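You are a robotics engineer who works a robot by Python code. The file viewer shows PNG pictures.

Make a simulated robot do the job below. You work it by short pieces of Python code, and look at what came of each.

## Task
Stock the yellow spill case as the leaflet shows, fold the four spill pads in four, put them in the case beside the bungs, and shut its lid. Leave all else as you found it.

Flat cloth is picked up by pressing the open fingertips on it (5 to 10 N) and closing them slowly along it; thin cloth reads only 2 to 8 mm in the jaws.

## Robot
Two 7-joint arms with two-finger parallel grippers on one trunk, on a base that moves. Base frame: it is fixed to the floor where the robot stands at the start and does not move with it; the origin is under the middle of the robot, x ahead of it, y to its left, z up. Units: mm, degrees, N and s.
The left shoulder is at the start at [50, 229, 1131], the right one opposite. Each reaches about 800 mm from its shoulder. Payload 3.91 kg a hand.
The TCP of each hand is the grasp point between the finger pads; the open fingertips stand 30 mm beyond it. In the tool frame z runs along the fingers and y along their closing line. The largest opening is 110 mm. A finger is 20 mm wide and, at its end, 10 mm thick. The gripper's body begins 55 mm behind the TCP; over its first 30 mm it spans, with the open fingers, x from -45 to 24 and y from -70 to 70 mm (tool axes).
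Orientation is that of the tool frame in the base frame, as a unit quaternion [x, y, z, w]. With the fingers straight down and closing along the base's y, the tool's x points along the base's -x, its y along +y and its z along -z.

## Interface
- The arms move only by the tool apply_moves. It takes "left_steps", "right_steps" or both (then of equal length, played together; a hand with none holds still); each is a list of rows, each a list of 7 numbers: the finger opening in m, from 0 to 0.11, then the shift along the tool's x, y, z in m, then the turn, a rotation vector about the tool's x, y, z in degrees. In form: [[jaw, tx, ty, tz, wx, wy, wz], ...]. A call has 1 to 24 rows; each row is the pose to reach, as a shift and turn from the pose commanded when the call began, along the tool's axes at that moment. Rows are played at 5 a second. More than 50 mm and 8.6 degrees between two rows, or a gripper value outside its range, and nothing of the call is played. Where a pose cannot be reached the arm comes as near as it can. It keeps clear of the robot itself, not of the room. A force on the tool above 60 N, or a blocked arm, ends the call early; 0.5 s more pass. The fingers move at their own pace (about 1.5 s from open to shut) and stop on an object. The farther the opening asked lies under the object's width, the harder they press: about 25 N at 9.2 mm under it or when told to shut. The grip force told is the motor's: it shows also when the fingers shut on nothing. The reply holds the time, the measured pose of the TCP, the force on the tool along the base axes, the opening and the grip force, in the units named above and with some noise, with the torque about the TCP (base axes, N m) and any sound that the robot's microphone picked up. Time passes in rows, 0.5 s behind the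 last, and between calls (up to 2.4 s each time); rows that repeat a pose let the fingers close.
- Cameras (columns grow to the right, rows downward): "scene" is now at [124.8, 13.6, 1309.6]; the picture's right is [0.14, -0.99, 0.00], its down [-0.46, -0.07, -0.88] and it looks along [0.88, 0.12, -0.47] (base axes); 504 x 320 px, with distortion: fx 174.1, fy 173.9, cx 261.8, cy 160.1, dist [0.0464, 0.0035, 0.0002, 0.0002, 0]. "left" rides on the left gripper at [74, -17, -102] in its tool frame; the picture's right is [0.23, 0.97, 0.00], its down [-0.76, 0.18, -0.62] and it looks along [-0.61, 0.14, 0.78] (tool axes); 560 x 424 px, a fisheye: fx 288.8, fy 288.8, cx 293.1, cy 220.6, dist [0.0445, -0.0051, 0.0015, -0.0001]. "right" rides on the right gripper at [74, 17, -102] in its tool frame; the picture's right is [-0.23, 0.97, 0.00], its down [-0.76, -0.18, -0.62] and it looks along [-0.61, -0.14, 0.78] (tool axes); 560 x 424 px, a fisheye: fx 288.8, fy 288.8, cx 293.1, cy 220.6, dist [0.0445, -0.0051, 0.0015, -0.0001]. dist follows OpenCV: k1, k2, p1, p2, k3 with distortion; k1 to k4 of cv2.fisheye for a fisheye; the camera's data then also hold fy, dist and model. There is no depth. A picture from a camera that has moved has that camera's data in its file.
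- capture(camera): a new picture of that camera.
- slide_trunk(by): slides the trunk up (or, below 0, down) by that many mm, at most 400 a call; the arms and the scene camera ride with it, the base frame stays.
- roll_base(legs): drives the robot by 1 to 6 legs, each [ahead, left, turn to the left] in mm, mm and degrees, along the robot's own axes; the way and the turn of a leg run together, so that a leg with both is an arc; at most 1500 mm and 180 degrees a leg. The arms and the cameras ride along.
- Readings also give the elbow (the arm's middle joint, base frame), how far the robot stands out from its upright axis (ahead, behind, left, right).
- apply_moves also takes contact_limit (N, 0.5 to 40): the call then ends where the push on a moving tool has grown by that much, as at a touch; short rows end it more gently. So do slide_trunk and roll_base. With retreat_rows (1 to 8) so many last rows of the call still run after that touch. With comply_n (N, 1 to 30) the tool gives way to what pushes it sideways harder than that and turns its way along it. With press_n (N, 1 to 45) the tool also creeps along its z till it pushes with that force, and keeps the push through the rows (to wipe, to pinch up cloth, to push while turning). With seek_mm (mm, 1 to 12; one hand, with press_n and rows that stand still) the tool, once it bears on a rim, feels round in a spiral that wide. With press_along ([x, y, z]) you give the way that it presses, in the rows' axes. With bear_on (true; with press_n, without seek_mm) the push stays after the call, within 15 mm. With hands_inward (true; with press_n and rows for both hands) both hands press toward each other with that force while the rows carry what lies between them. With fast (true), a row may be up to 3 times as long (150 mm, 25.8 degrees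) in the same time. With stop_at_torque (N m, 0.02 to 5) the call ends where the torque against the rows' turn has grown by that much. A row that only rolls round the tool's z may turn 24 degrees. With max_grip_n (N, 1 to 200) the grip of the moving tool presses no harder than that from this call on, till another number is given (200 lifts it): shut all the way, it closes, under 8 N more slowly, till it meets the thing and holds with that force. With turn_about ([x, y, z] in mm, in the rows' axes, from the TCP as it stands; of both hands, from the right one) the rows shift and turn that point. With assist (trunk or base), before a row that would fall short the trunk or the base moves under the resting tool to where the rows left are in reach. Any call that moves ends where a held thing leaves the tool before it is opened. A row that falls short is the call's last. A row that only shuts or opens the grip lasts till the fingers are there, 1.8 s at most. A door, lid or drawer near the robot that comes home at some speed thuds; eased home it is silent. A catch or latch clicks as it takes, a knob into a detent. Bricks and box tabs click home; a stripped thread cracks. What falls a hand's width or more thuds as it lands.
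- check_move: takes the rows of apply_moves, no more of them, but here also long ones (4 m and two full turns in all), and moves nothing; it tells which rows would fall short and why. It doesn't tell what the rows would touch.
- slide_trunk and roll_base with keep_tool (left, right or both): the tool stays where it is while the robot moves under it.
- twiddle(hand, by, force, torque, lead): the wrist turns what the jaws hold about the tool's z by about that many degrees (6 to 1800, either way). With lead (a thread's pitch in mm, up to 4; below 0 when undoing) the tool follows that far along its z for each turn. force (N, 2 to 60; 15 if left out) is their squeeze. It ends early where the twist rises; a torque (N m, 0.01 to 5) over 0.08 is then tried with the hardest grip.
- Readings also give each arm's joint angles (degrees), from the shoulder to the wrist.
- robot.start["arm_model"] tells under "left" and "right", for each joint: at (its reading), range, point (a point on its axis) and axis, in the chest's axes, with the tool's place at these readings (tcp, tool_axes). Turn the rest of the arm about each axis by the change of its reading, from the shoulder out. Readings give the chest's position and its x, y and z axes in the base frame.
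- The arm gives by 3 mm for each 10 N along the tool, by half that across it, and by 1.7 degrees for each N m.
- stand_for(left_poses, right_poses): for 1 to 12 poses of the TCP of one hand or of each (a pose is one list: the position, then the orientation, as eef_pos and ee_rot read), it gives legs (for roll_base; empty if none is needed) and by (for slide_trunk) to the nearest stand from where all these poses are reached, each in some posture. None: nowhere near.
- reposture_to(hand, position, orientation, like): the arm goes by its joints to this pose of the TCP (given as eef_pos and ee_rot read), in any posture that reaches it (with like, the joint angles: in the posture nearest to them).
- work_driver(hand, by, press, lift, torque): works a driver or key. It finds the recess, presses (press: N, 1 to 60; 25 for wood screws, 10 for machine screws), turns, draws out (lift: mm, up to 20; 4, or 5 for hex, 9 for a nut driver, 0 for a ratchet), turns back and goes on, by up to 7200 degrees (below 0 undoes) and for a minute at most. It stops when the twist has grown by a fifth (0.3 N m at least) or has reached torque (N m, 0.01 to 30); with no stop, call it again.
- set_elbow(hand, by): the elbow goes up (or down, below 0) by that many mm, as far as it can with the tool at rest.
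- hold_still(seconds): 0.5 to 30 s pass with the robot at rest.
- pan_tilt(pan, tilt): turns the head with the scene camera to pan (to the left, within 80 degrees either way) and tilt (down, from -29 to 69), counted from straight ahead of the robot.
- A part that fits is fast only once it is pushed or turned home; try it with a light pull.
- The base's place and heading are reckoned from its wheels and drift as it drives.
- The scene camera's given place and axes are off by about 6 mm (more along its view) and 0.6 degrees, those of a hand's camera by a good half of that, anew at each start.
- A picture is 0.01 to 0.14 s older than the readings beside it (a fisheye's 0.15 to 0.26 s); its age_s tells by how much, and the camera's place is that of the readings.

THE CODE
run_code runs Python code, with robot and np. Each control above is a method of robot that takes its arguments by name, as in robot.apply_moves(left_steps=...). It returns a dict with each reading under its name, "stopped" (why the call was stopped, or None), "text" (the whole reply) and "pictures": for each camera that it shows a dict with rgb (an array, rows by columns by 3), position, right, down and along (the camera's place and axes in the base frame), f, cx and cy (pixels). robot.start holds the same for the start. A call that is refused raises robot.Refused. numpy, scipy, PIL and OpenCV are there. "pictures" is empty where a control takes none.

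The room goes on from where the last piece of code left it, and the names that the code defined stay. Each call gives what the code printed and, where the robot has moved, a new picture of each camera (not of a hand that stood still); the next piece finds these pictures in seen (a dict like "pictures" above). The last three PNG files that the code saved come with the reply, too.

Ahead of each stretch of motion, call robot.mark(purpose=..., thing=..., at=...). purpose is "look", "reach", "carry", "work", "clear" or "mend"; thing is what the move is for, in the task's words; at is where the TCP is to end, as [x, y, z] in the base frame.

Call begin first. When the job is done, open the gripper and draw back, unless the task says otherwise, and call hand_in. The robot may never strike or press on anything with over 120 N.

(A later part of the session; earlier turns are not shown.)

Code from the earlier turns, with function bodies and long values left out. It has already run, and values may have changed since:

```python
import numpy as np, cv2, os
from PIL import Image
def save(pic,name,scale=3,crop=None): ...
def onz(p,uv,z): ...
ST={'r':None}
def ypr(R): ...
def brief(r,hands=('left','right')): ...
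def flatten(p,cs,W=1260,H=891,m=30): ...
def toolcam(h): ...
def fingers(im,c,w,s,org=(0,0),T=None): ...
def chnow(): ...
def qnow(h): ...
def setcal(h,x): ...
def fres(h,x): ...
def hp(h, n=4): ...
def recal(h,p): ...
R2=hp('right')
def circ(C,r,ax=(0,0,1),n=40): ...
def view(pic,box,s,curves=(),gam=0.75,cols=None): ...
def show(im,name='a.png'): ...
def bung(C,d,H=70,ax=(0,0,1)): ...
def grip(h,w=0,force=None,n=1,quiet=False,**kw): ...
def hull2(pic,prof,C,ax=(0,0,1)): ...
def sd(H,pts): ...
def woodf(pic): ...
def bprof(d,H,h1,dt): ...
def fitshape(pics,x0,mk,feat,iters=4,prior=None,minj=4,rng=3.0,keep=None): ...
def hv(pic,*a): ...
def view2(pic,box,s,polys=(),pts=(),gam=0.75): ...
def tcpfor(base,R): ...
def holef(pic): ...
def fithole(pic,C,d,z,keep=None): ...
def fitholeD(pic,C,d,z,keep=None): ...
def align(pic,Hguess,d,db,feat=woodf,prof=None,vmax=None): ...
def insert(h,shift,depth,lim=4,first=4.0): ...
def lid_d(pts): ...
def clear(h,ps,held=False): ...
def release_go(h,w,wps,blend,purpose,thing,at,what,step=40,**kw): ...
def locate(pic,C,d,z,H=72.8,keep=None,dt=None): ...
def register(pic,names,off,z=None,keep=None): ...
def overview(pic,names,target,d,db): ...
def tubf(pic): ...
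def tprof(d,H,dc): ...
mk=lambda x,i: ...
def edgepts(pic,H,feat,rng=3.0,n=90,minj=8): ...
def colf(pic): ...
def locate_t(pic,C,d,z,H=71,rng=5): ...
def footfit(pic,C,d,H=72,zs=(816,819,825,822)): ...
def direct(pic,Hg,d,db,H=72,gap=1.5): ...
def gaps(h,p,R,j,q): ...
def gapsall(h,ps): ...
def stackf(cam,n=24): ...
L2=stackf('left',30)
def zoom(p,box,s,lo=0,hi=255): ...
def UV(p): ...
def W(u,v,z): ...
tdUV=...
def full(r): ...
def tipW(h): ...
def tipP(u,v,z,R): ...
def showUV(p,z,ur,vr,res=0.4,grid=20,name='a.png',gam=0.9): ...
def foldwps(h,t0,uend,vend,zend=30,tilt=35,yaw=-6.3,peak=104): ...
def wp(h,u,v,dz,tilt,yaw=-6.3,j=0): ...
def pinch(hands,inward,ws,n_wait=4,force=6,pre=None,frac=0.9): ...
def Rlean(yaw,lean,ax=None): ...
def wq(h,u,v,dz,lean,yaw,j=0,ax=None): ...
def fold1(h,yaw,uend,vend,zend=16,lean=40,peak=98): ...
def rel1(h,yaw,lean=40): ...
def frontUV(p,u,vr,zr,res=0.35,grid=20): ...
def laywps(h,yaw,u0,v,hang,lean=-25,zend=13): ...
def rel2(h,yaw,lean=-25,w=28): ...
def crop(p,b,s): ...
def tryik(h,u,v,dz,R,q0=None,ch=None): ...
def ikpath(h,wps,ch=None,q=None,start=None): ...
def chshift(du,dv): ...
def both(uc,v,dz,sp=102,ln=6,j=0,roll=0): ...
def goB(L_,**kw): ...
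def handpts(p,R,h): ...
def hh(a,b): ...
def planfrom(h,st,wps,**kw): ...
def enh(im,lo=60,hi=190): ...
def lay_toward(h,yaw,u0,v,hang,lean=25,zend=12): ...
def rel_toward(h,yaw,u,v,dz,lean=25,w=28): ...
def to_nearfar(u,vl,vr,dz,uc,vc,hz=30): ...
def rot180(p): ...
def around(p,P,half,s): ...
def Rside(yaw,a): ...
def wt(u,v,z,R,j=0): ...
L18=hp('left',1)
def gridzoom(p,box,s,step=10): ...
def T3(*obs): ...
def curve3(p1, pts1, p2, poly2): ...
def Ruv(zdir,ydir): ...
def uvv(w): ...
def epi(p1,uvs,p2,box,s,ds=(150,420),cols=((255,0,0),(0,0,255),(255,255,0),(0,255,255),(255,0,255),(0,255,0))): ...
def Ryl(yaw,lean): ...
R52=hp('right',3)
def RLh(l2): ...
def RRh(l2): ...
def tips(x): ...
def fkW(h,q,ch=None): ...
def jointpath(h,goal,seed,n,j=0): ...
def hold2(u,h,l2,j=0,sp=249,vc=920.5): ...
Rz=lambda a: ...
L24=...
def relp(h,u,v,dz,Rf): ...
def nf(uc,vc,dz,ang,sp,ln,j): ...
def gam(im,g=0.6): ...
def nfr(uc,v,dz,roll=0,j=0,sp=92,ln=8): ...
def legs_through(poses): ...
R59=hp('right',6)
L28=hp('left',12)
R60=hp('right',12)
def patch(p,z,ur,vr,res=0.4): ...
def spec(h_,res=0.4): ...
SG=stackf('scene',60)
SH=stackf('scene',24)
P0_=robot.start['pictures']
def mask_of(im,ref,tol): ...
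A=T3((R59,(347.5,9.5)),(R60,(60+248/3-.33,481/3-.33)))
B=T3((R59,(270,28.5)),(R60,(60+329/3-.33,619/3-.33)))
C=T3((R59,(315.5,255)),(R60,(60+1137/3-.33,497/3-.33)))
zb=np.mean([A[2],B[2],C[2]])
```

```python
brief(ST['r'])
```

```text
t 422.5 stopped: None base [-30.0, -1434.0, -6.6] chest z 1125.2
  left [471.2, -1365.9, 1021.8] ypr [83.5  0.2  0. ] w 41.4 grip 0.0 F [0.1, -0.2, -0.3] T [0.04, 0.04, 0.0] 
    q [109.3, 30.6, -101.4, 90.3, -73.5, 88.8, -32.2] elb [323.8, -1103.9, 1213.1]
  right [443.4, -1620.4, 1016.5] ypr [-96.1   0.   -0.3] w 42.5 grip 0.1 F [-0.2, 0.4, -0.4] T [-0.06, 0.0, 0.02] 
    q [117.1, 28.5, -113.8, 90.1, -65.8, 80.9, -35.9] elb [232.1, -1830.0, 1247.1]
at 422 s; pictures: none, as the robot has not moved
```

```python
S0=robot.start['pictures']
print(S0.keys())
save(S0['scene'],'a.png',3)
save(S0['left'],'b.png',2)
save(S0['right'],'c.png',2)
import os
print([f for f in os.listdir('.') if f.endswith('.png')])
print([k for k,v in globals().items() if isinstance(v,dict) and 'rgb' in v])
```

```text
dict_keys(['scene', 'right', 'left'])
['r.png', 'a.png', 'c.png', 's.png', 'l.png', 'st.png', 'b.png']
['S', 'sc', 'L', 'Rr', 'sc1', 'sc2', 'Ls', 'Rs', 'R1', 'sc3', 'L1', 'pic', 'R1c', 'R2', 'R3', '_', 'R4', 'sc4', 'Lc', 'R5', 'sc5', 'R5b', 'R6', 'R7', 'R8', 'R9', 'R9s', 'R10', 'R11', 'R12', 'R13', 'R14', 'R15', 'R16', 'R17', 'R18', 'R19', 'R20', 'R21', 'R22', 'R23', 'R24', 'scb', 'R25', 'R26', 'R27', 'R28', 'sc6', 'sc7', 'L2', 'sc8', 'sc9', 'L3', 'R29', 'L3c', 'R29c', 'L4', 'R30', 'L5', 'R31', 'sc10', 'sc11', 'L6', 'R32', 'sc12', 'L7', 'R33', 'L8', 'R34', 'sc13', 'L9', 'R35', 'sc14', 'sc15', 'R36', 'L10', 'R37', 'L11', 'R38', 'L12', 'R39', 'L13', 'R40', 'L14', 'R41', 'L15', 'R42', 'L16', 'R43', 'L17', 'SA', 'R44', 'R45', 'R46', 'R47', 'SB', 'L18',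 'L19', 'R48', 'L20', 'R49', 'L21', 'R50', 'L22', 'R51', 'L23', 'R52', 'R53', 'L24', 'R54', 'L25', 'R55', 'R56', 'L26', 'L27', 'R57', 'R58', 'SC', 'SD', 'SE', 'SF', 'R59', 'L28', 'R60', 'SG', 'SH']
at 422 s; pictures: a.png, b.png, c.png
```

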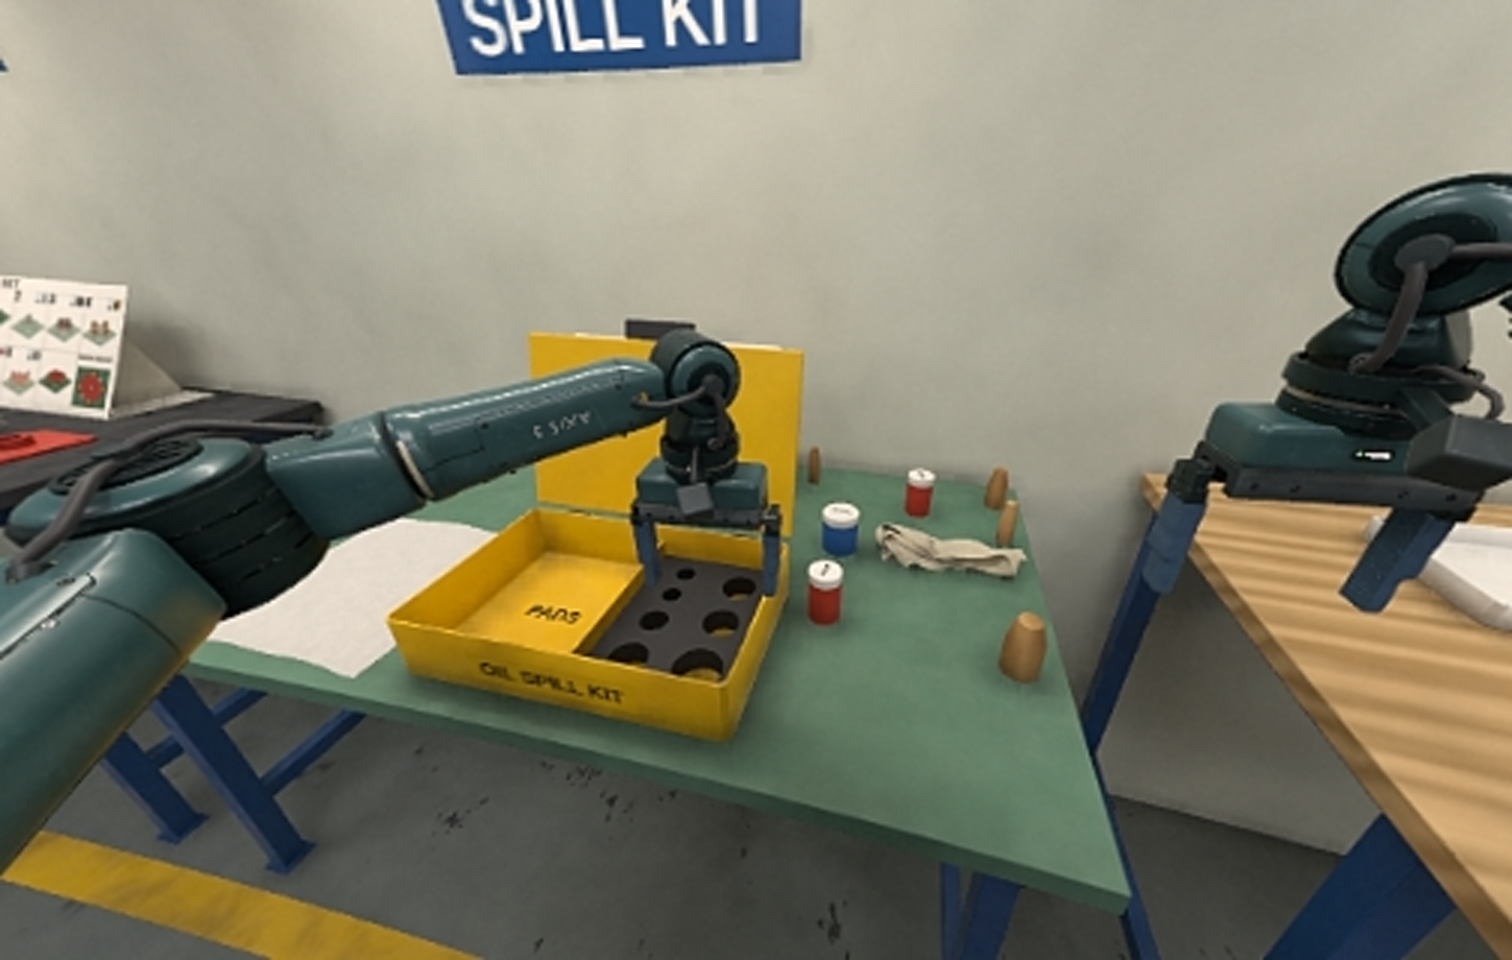

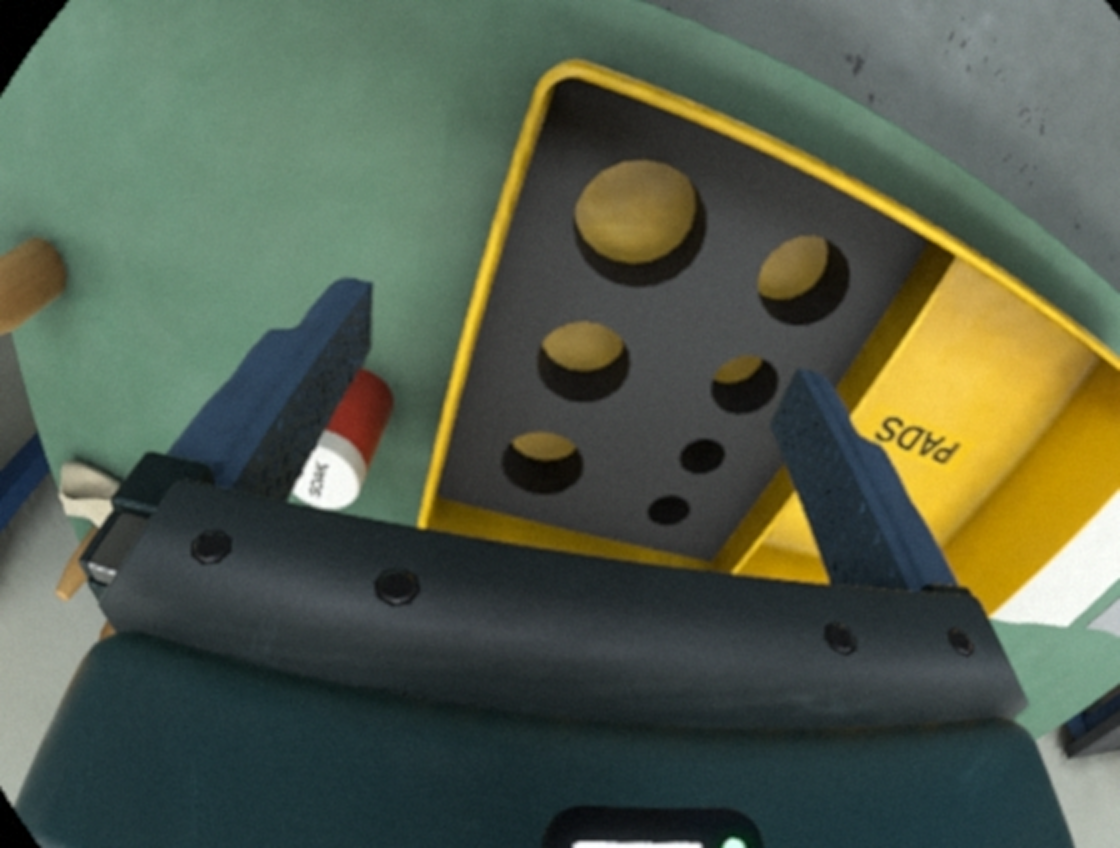

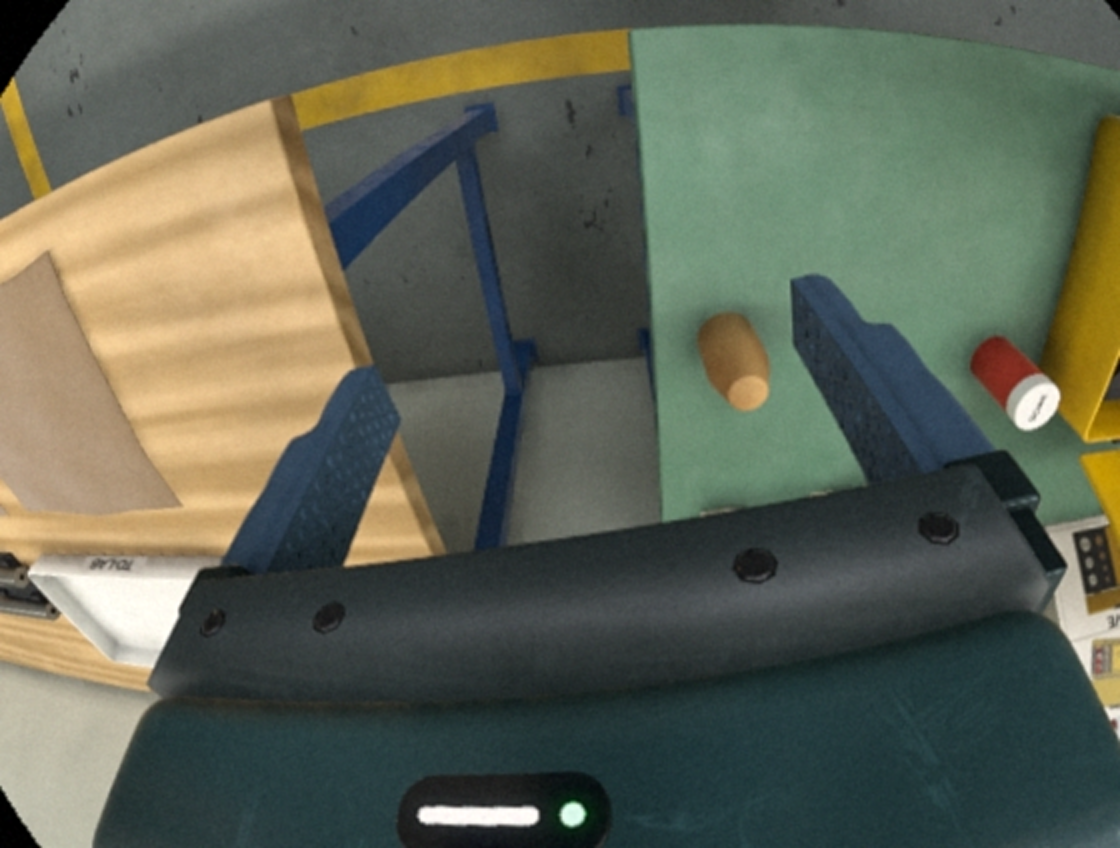

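```python
names=['sc','sc1','sc2','sc3','sc4','sc5','scb','sc6','sc7','sc8','sc9','sc10','sc11','sc12','sc13','sc14','sc15','SA','SB','SC','SD','SE','SF','SG','SH']
def sheet(ns,cols=3,s=1.3):
    ims=[]
    for n in ns:
        im=globals()[n]['rgb']; im=cv2.resize(im,(int(504*s),int(320*s)),interpolation=cv2.INTER_CUBIC).copy(); cv2.putText(im,n,(5,20),0,0.7,(255,0,255),2); ims.append(im)
    while len(ims)%cols: ims.append(np.zeros_like(ims[0]))
    return np.vstack([np.hstack(ims[i:i+cols]) for i in range(0,len(ims),cols)])
show(sheet(names[:9]),'a.png'); show(sheet(names[9:17]),'b.png'); show(sheet(names[17:]),'c.png')
```

```text
at 422 s; pictures: a.png, b.png, c.png
```

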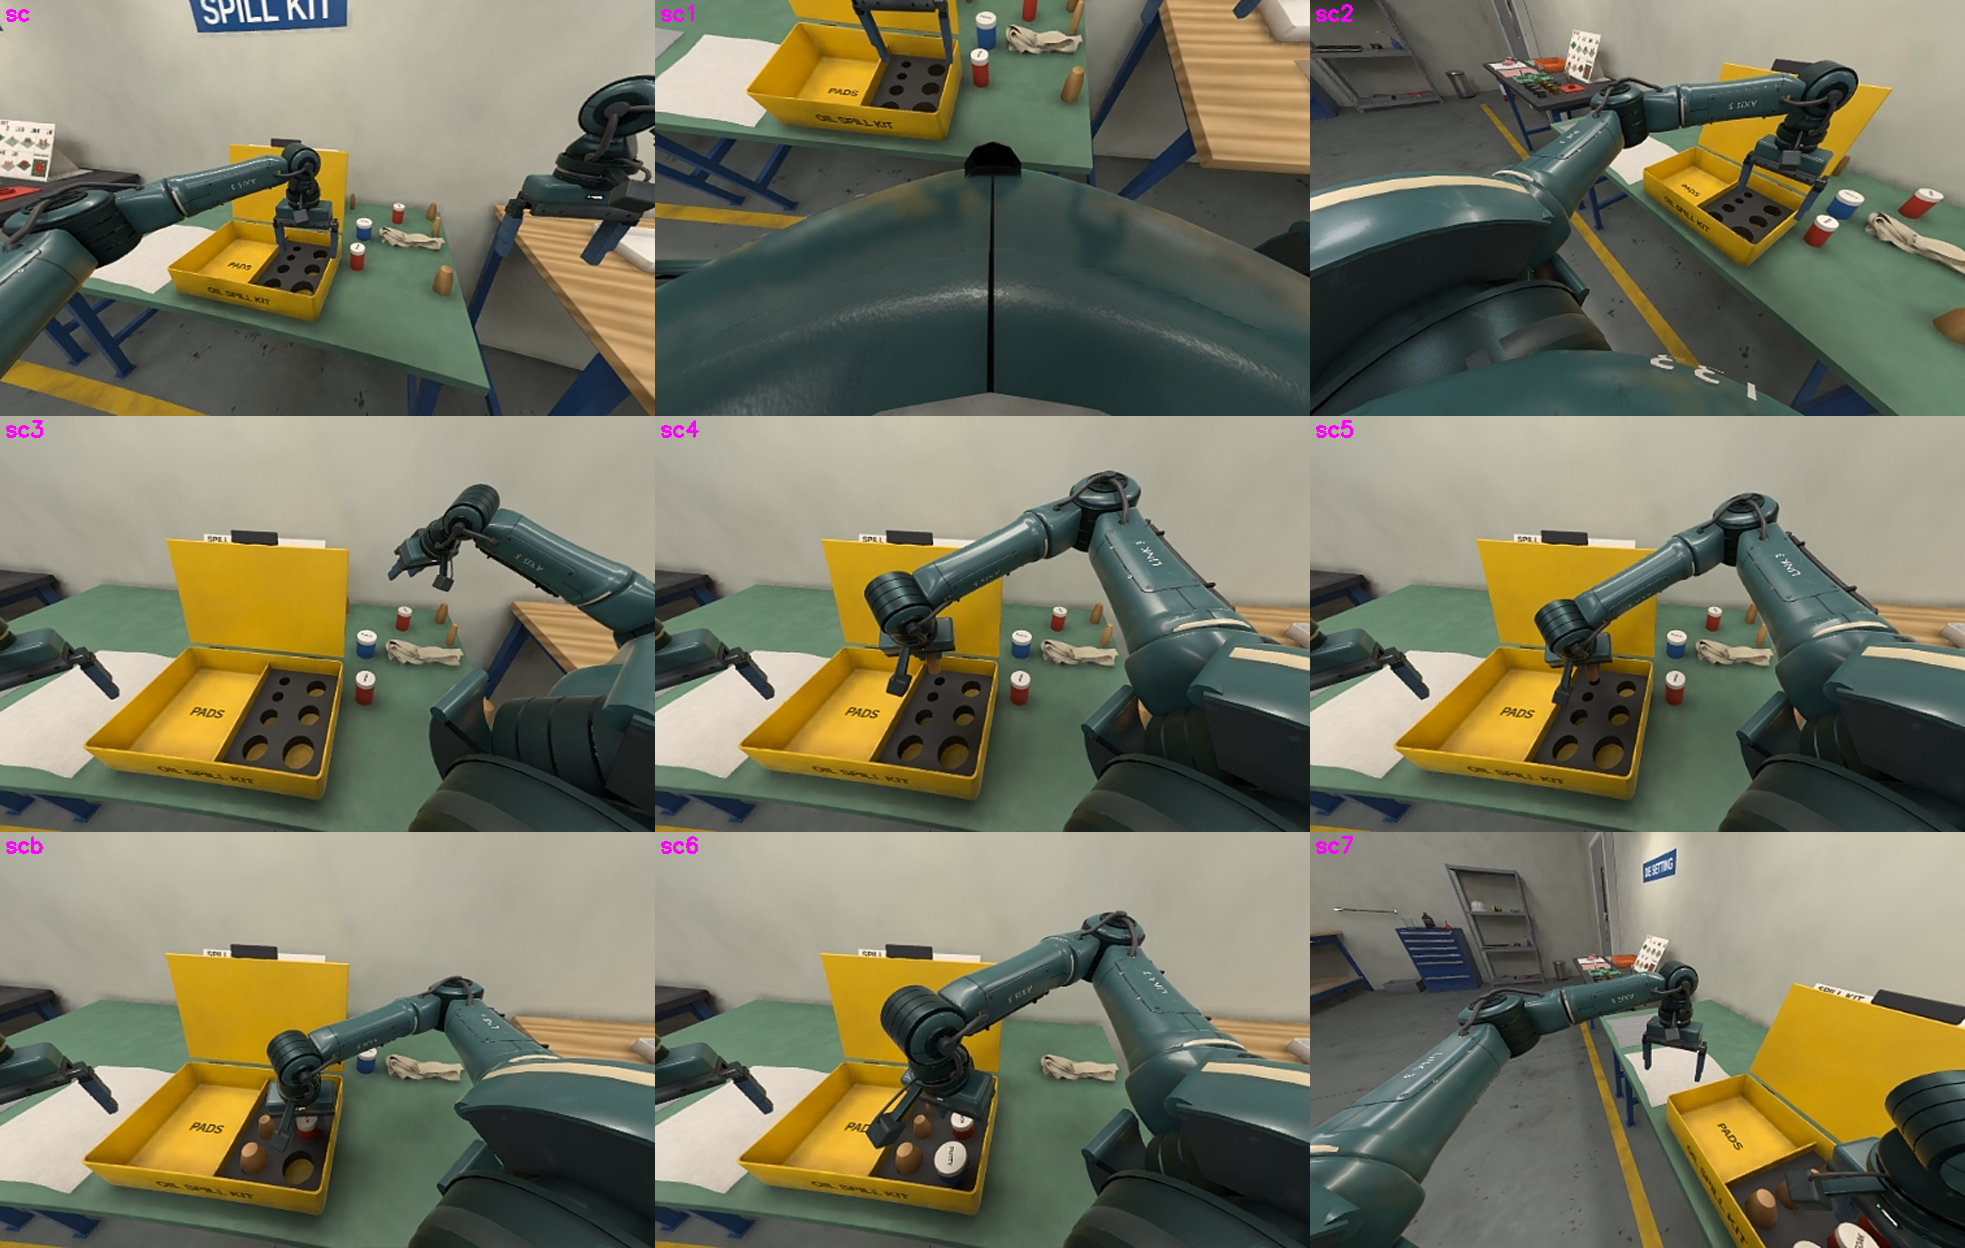

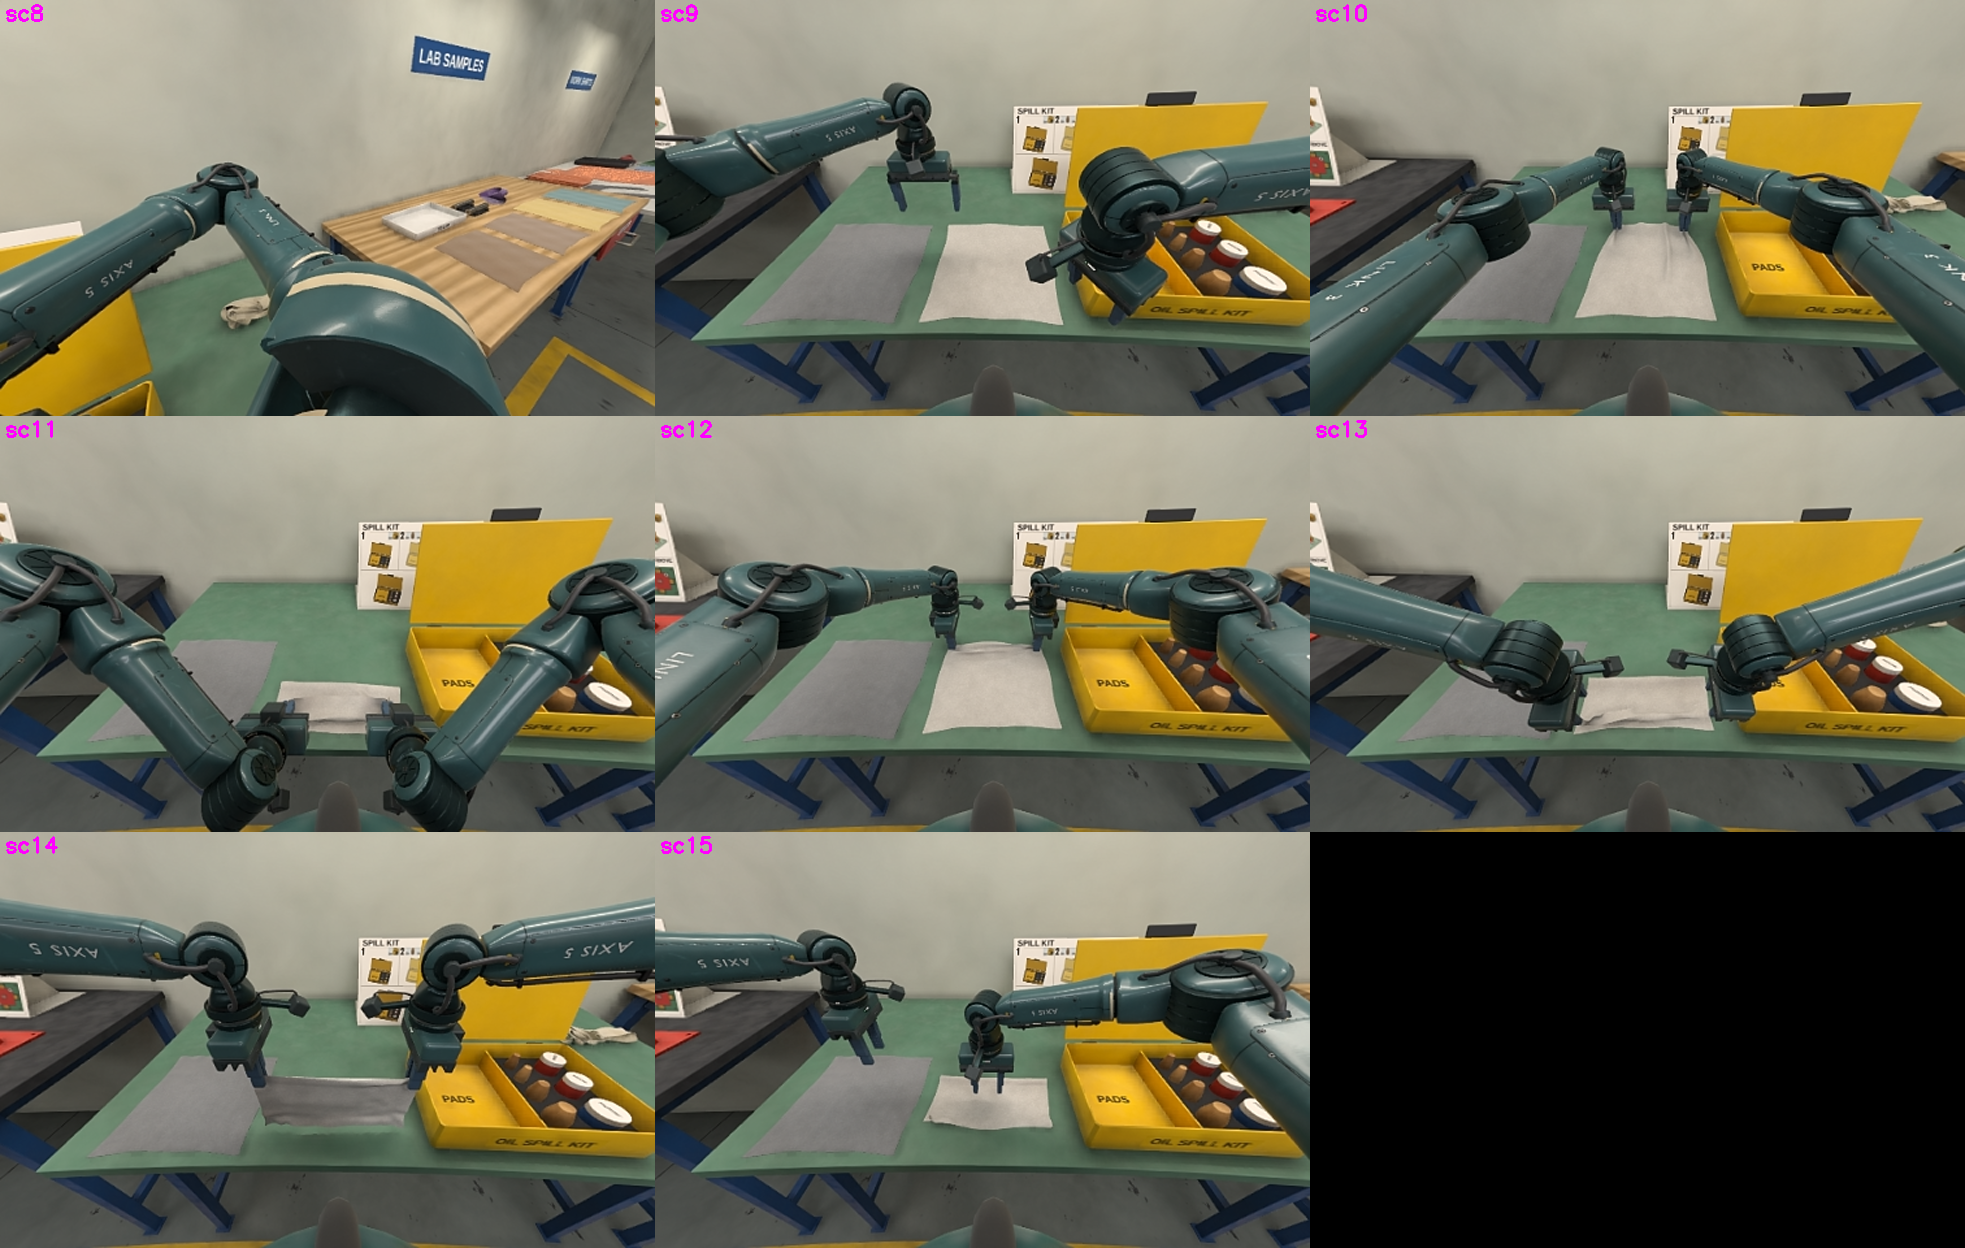

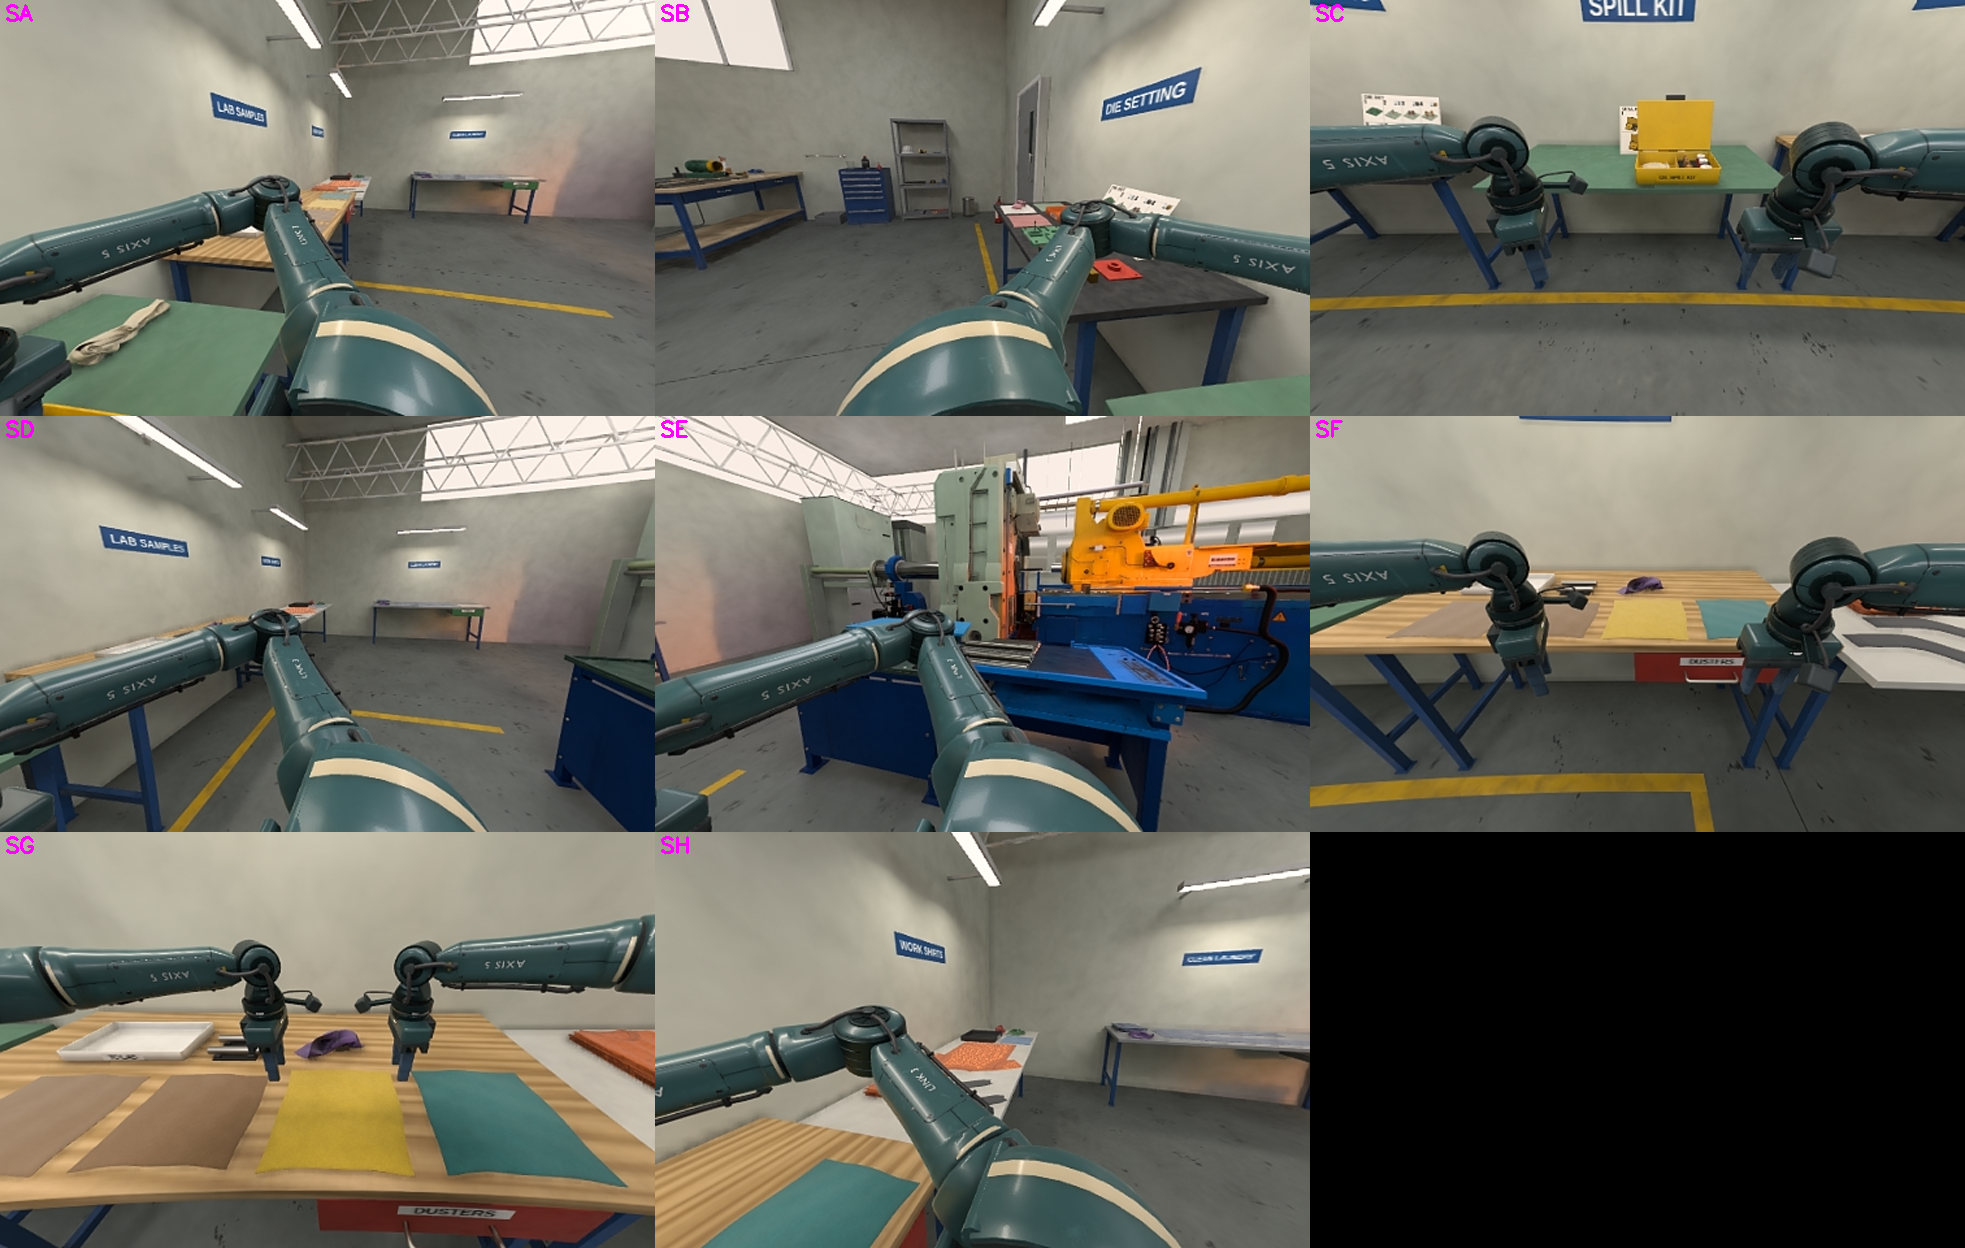

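```python
def sheet2(ns,cols=4,s=0.9):
    ims=[]
    for n in ns:
        im=globals()[n]['rgb']; im=cv2.resize(im,(int(560*s),int(424*s)),interpolation=cv2.INTER_AREA).copy(); cv2.putText(im,n,(5,20),0,0.7,(255,0,255),2); ims.append(im)
    while len(ims)%cols: ims.append(np.zeros_like(ims[0]))
    return np.vstack([np.hstack(ims[i:i+cols]) for i in range(0,len(ims),cols)])
show(sheet2(['R44','R45','R46','R47','L18','L19','R48','L20','R49','L21','R50','L22']),'a.png')
show(sheet2(['R51','L23','R52','R53','L24','R54','L25','R55','R56','L26','L27','R57']),'b.png')
show(sheet2(['R58','R59','L28','R60','R1','R2','R3','R4','L1','L2','L3','R29']),'c.png')
```

```text
at 422 s; pictures: none, as the robot has not moved
```

```python
import os
for f in ['a.png','b.png','c.png']: print(f,os.path.getsize(f),Image.open(f).size)
show(sheet2(['R44','R45','R46','R47','L18','L19','R48','L20','R49'],3,0.9),'a.png')
show(sheet2(['L21','R50','L22','R51','L23','R52','R53','L24','R54'],3,0.9),'b.png')
show(sheet2(['L25','R55','R56','L26','L27','R57','R58','R59','L28'],3,0.9),'c.png')
```

```text
a.png 2476692 (2016, 1143)
b.png 2450012 (2016, 1143)
c.png 2309191 (2016, 1143)
at 422 s; pictures: a.png, b.png, c.png
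```

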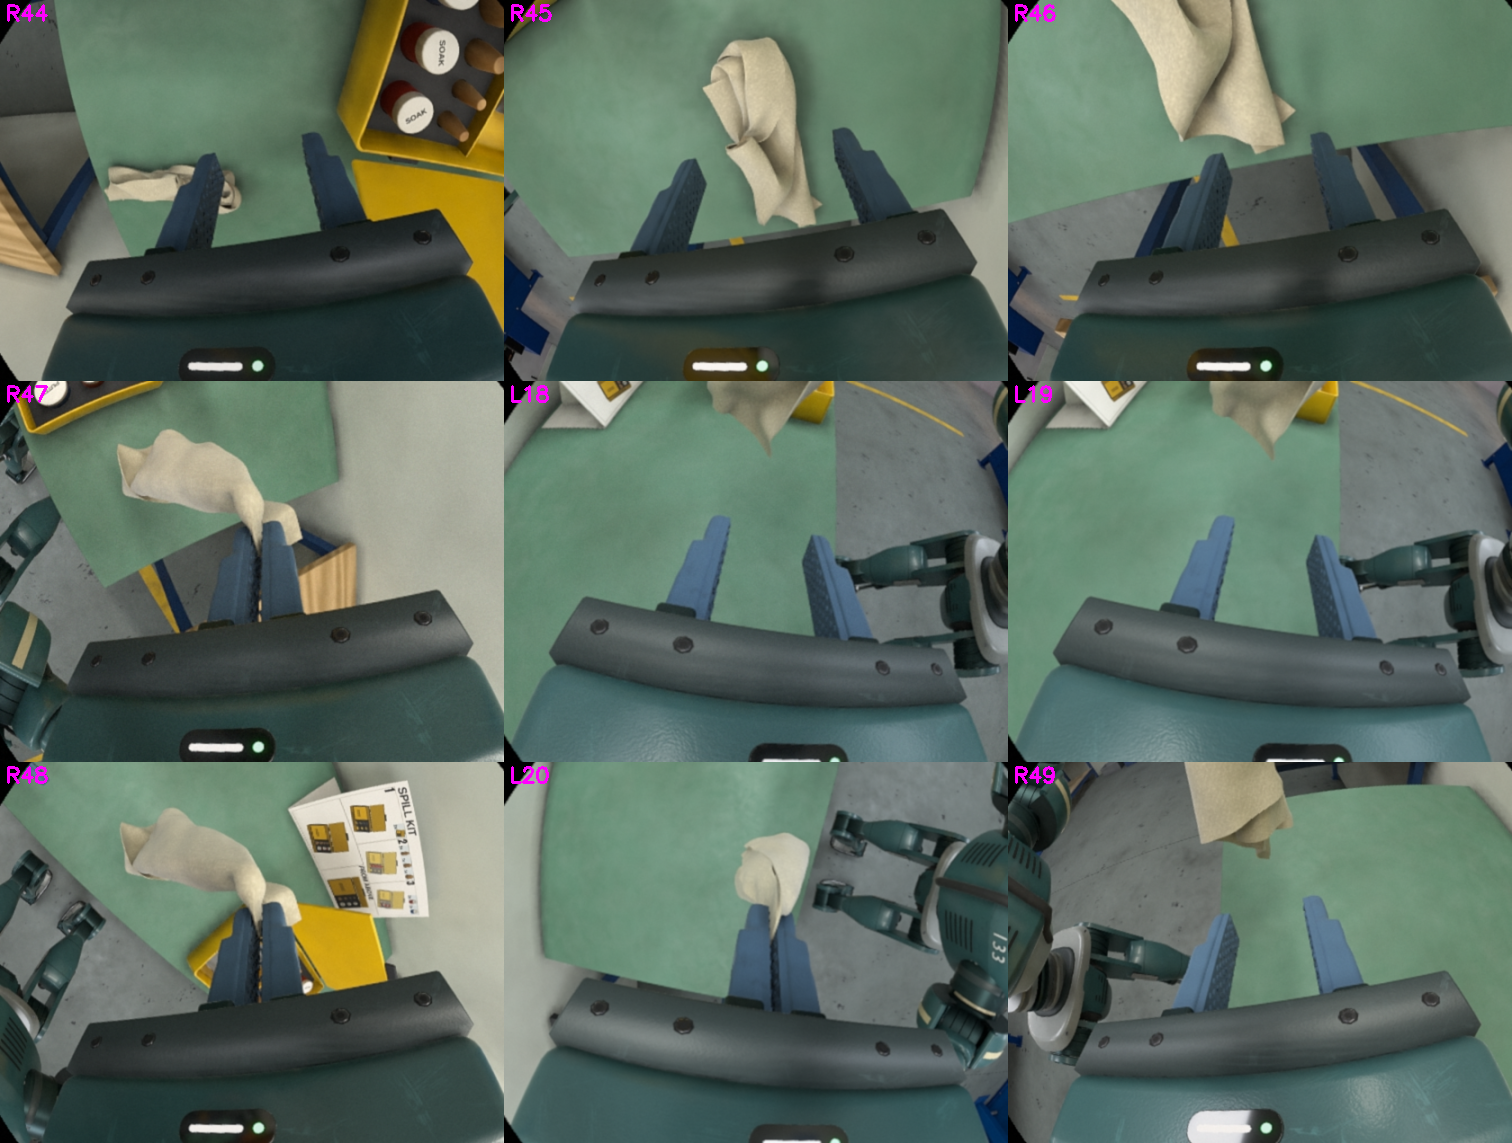

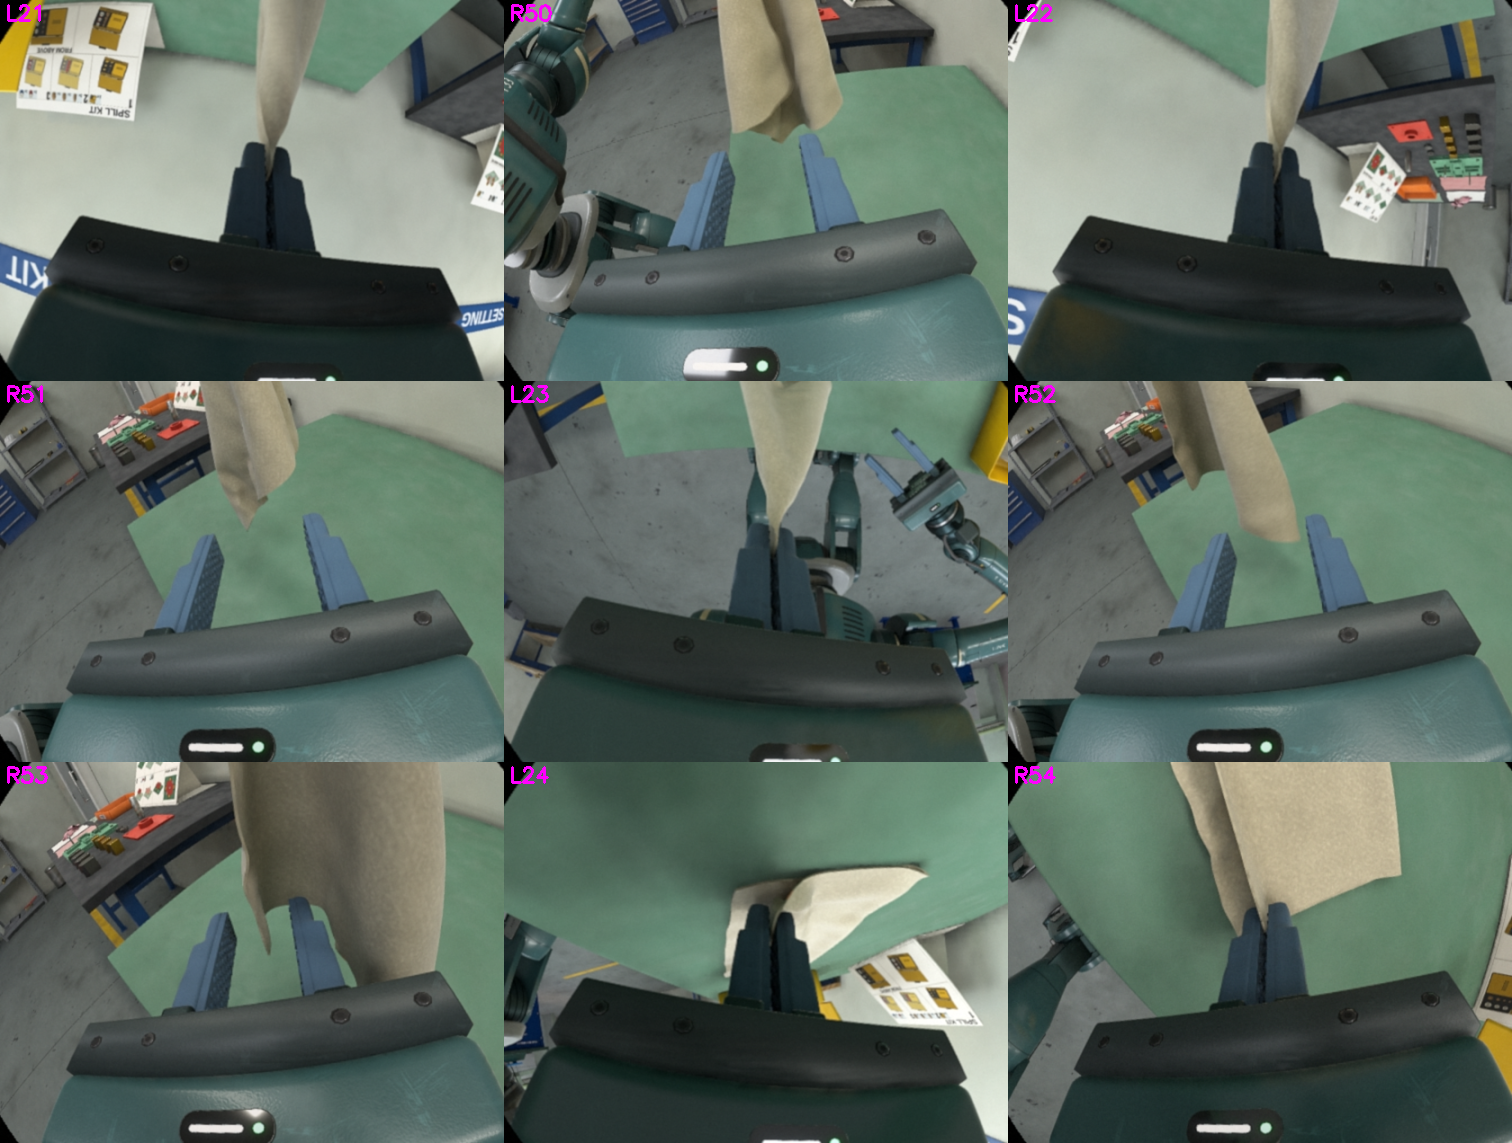

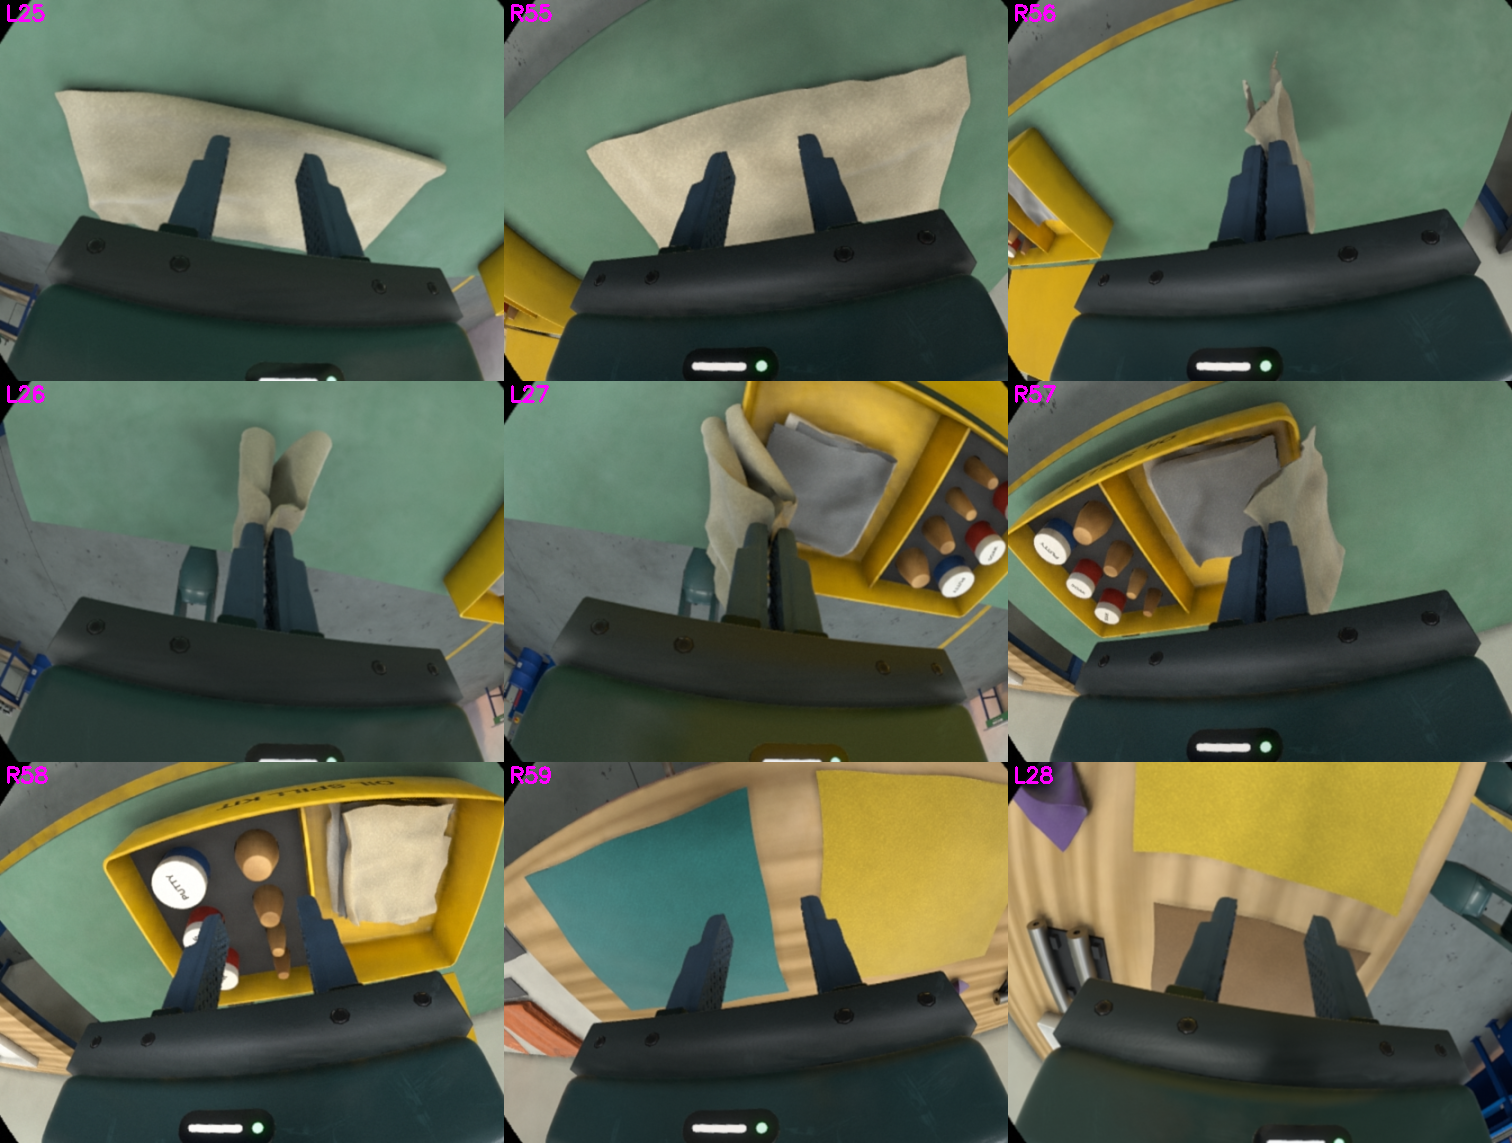

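```python
show(sheet2(['L2','L3','R29','L4','R30','L5','R31','L6','R32'],3,0.9),'a.png')
show(sheet2(['L7','R33','L8','R34','L9','R35','R36','L10','R37'],3,0.9),'b.png')
show(sheet2(['L11','R38','L12','R39','L13','R40','L14','R41','L15'],3,0.9),'c.png')
```

```text
at 422 s; pictures: a.png, b.png, c.png
```

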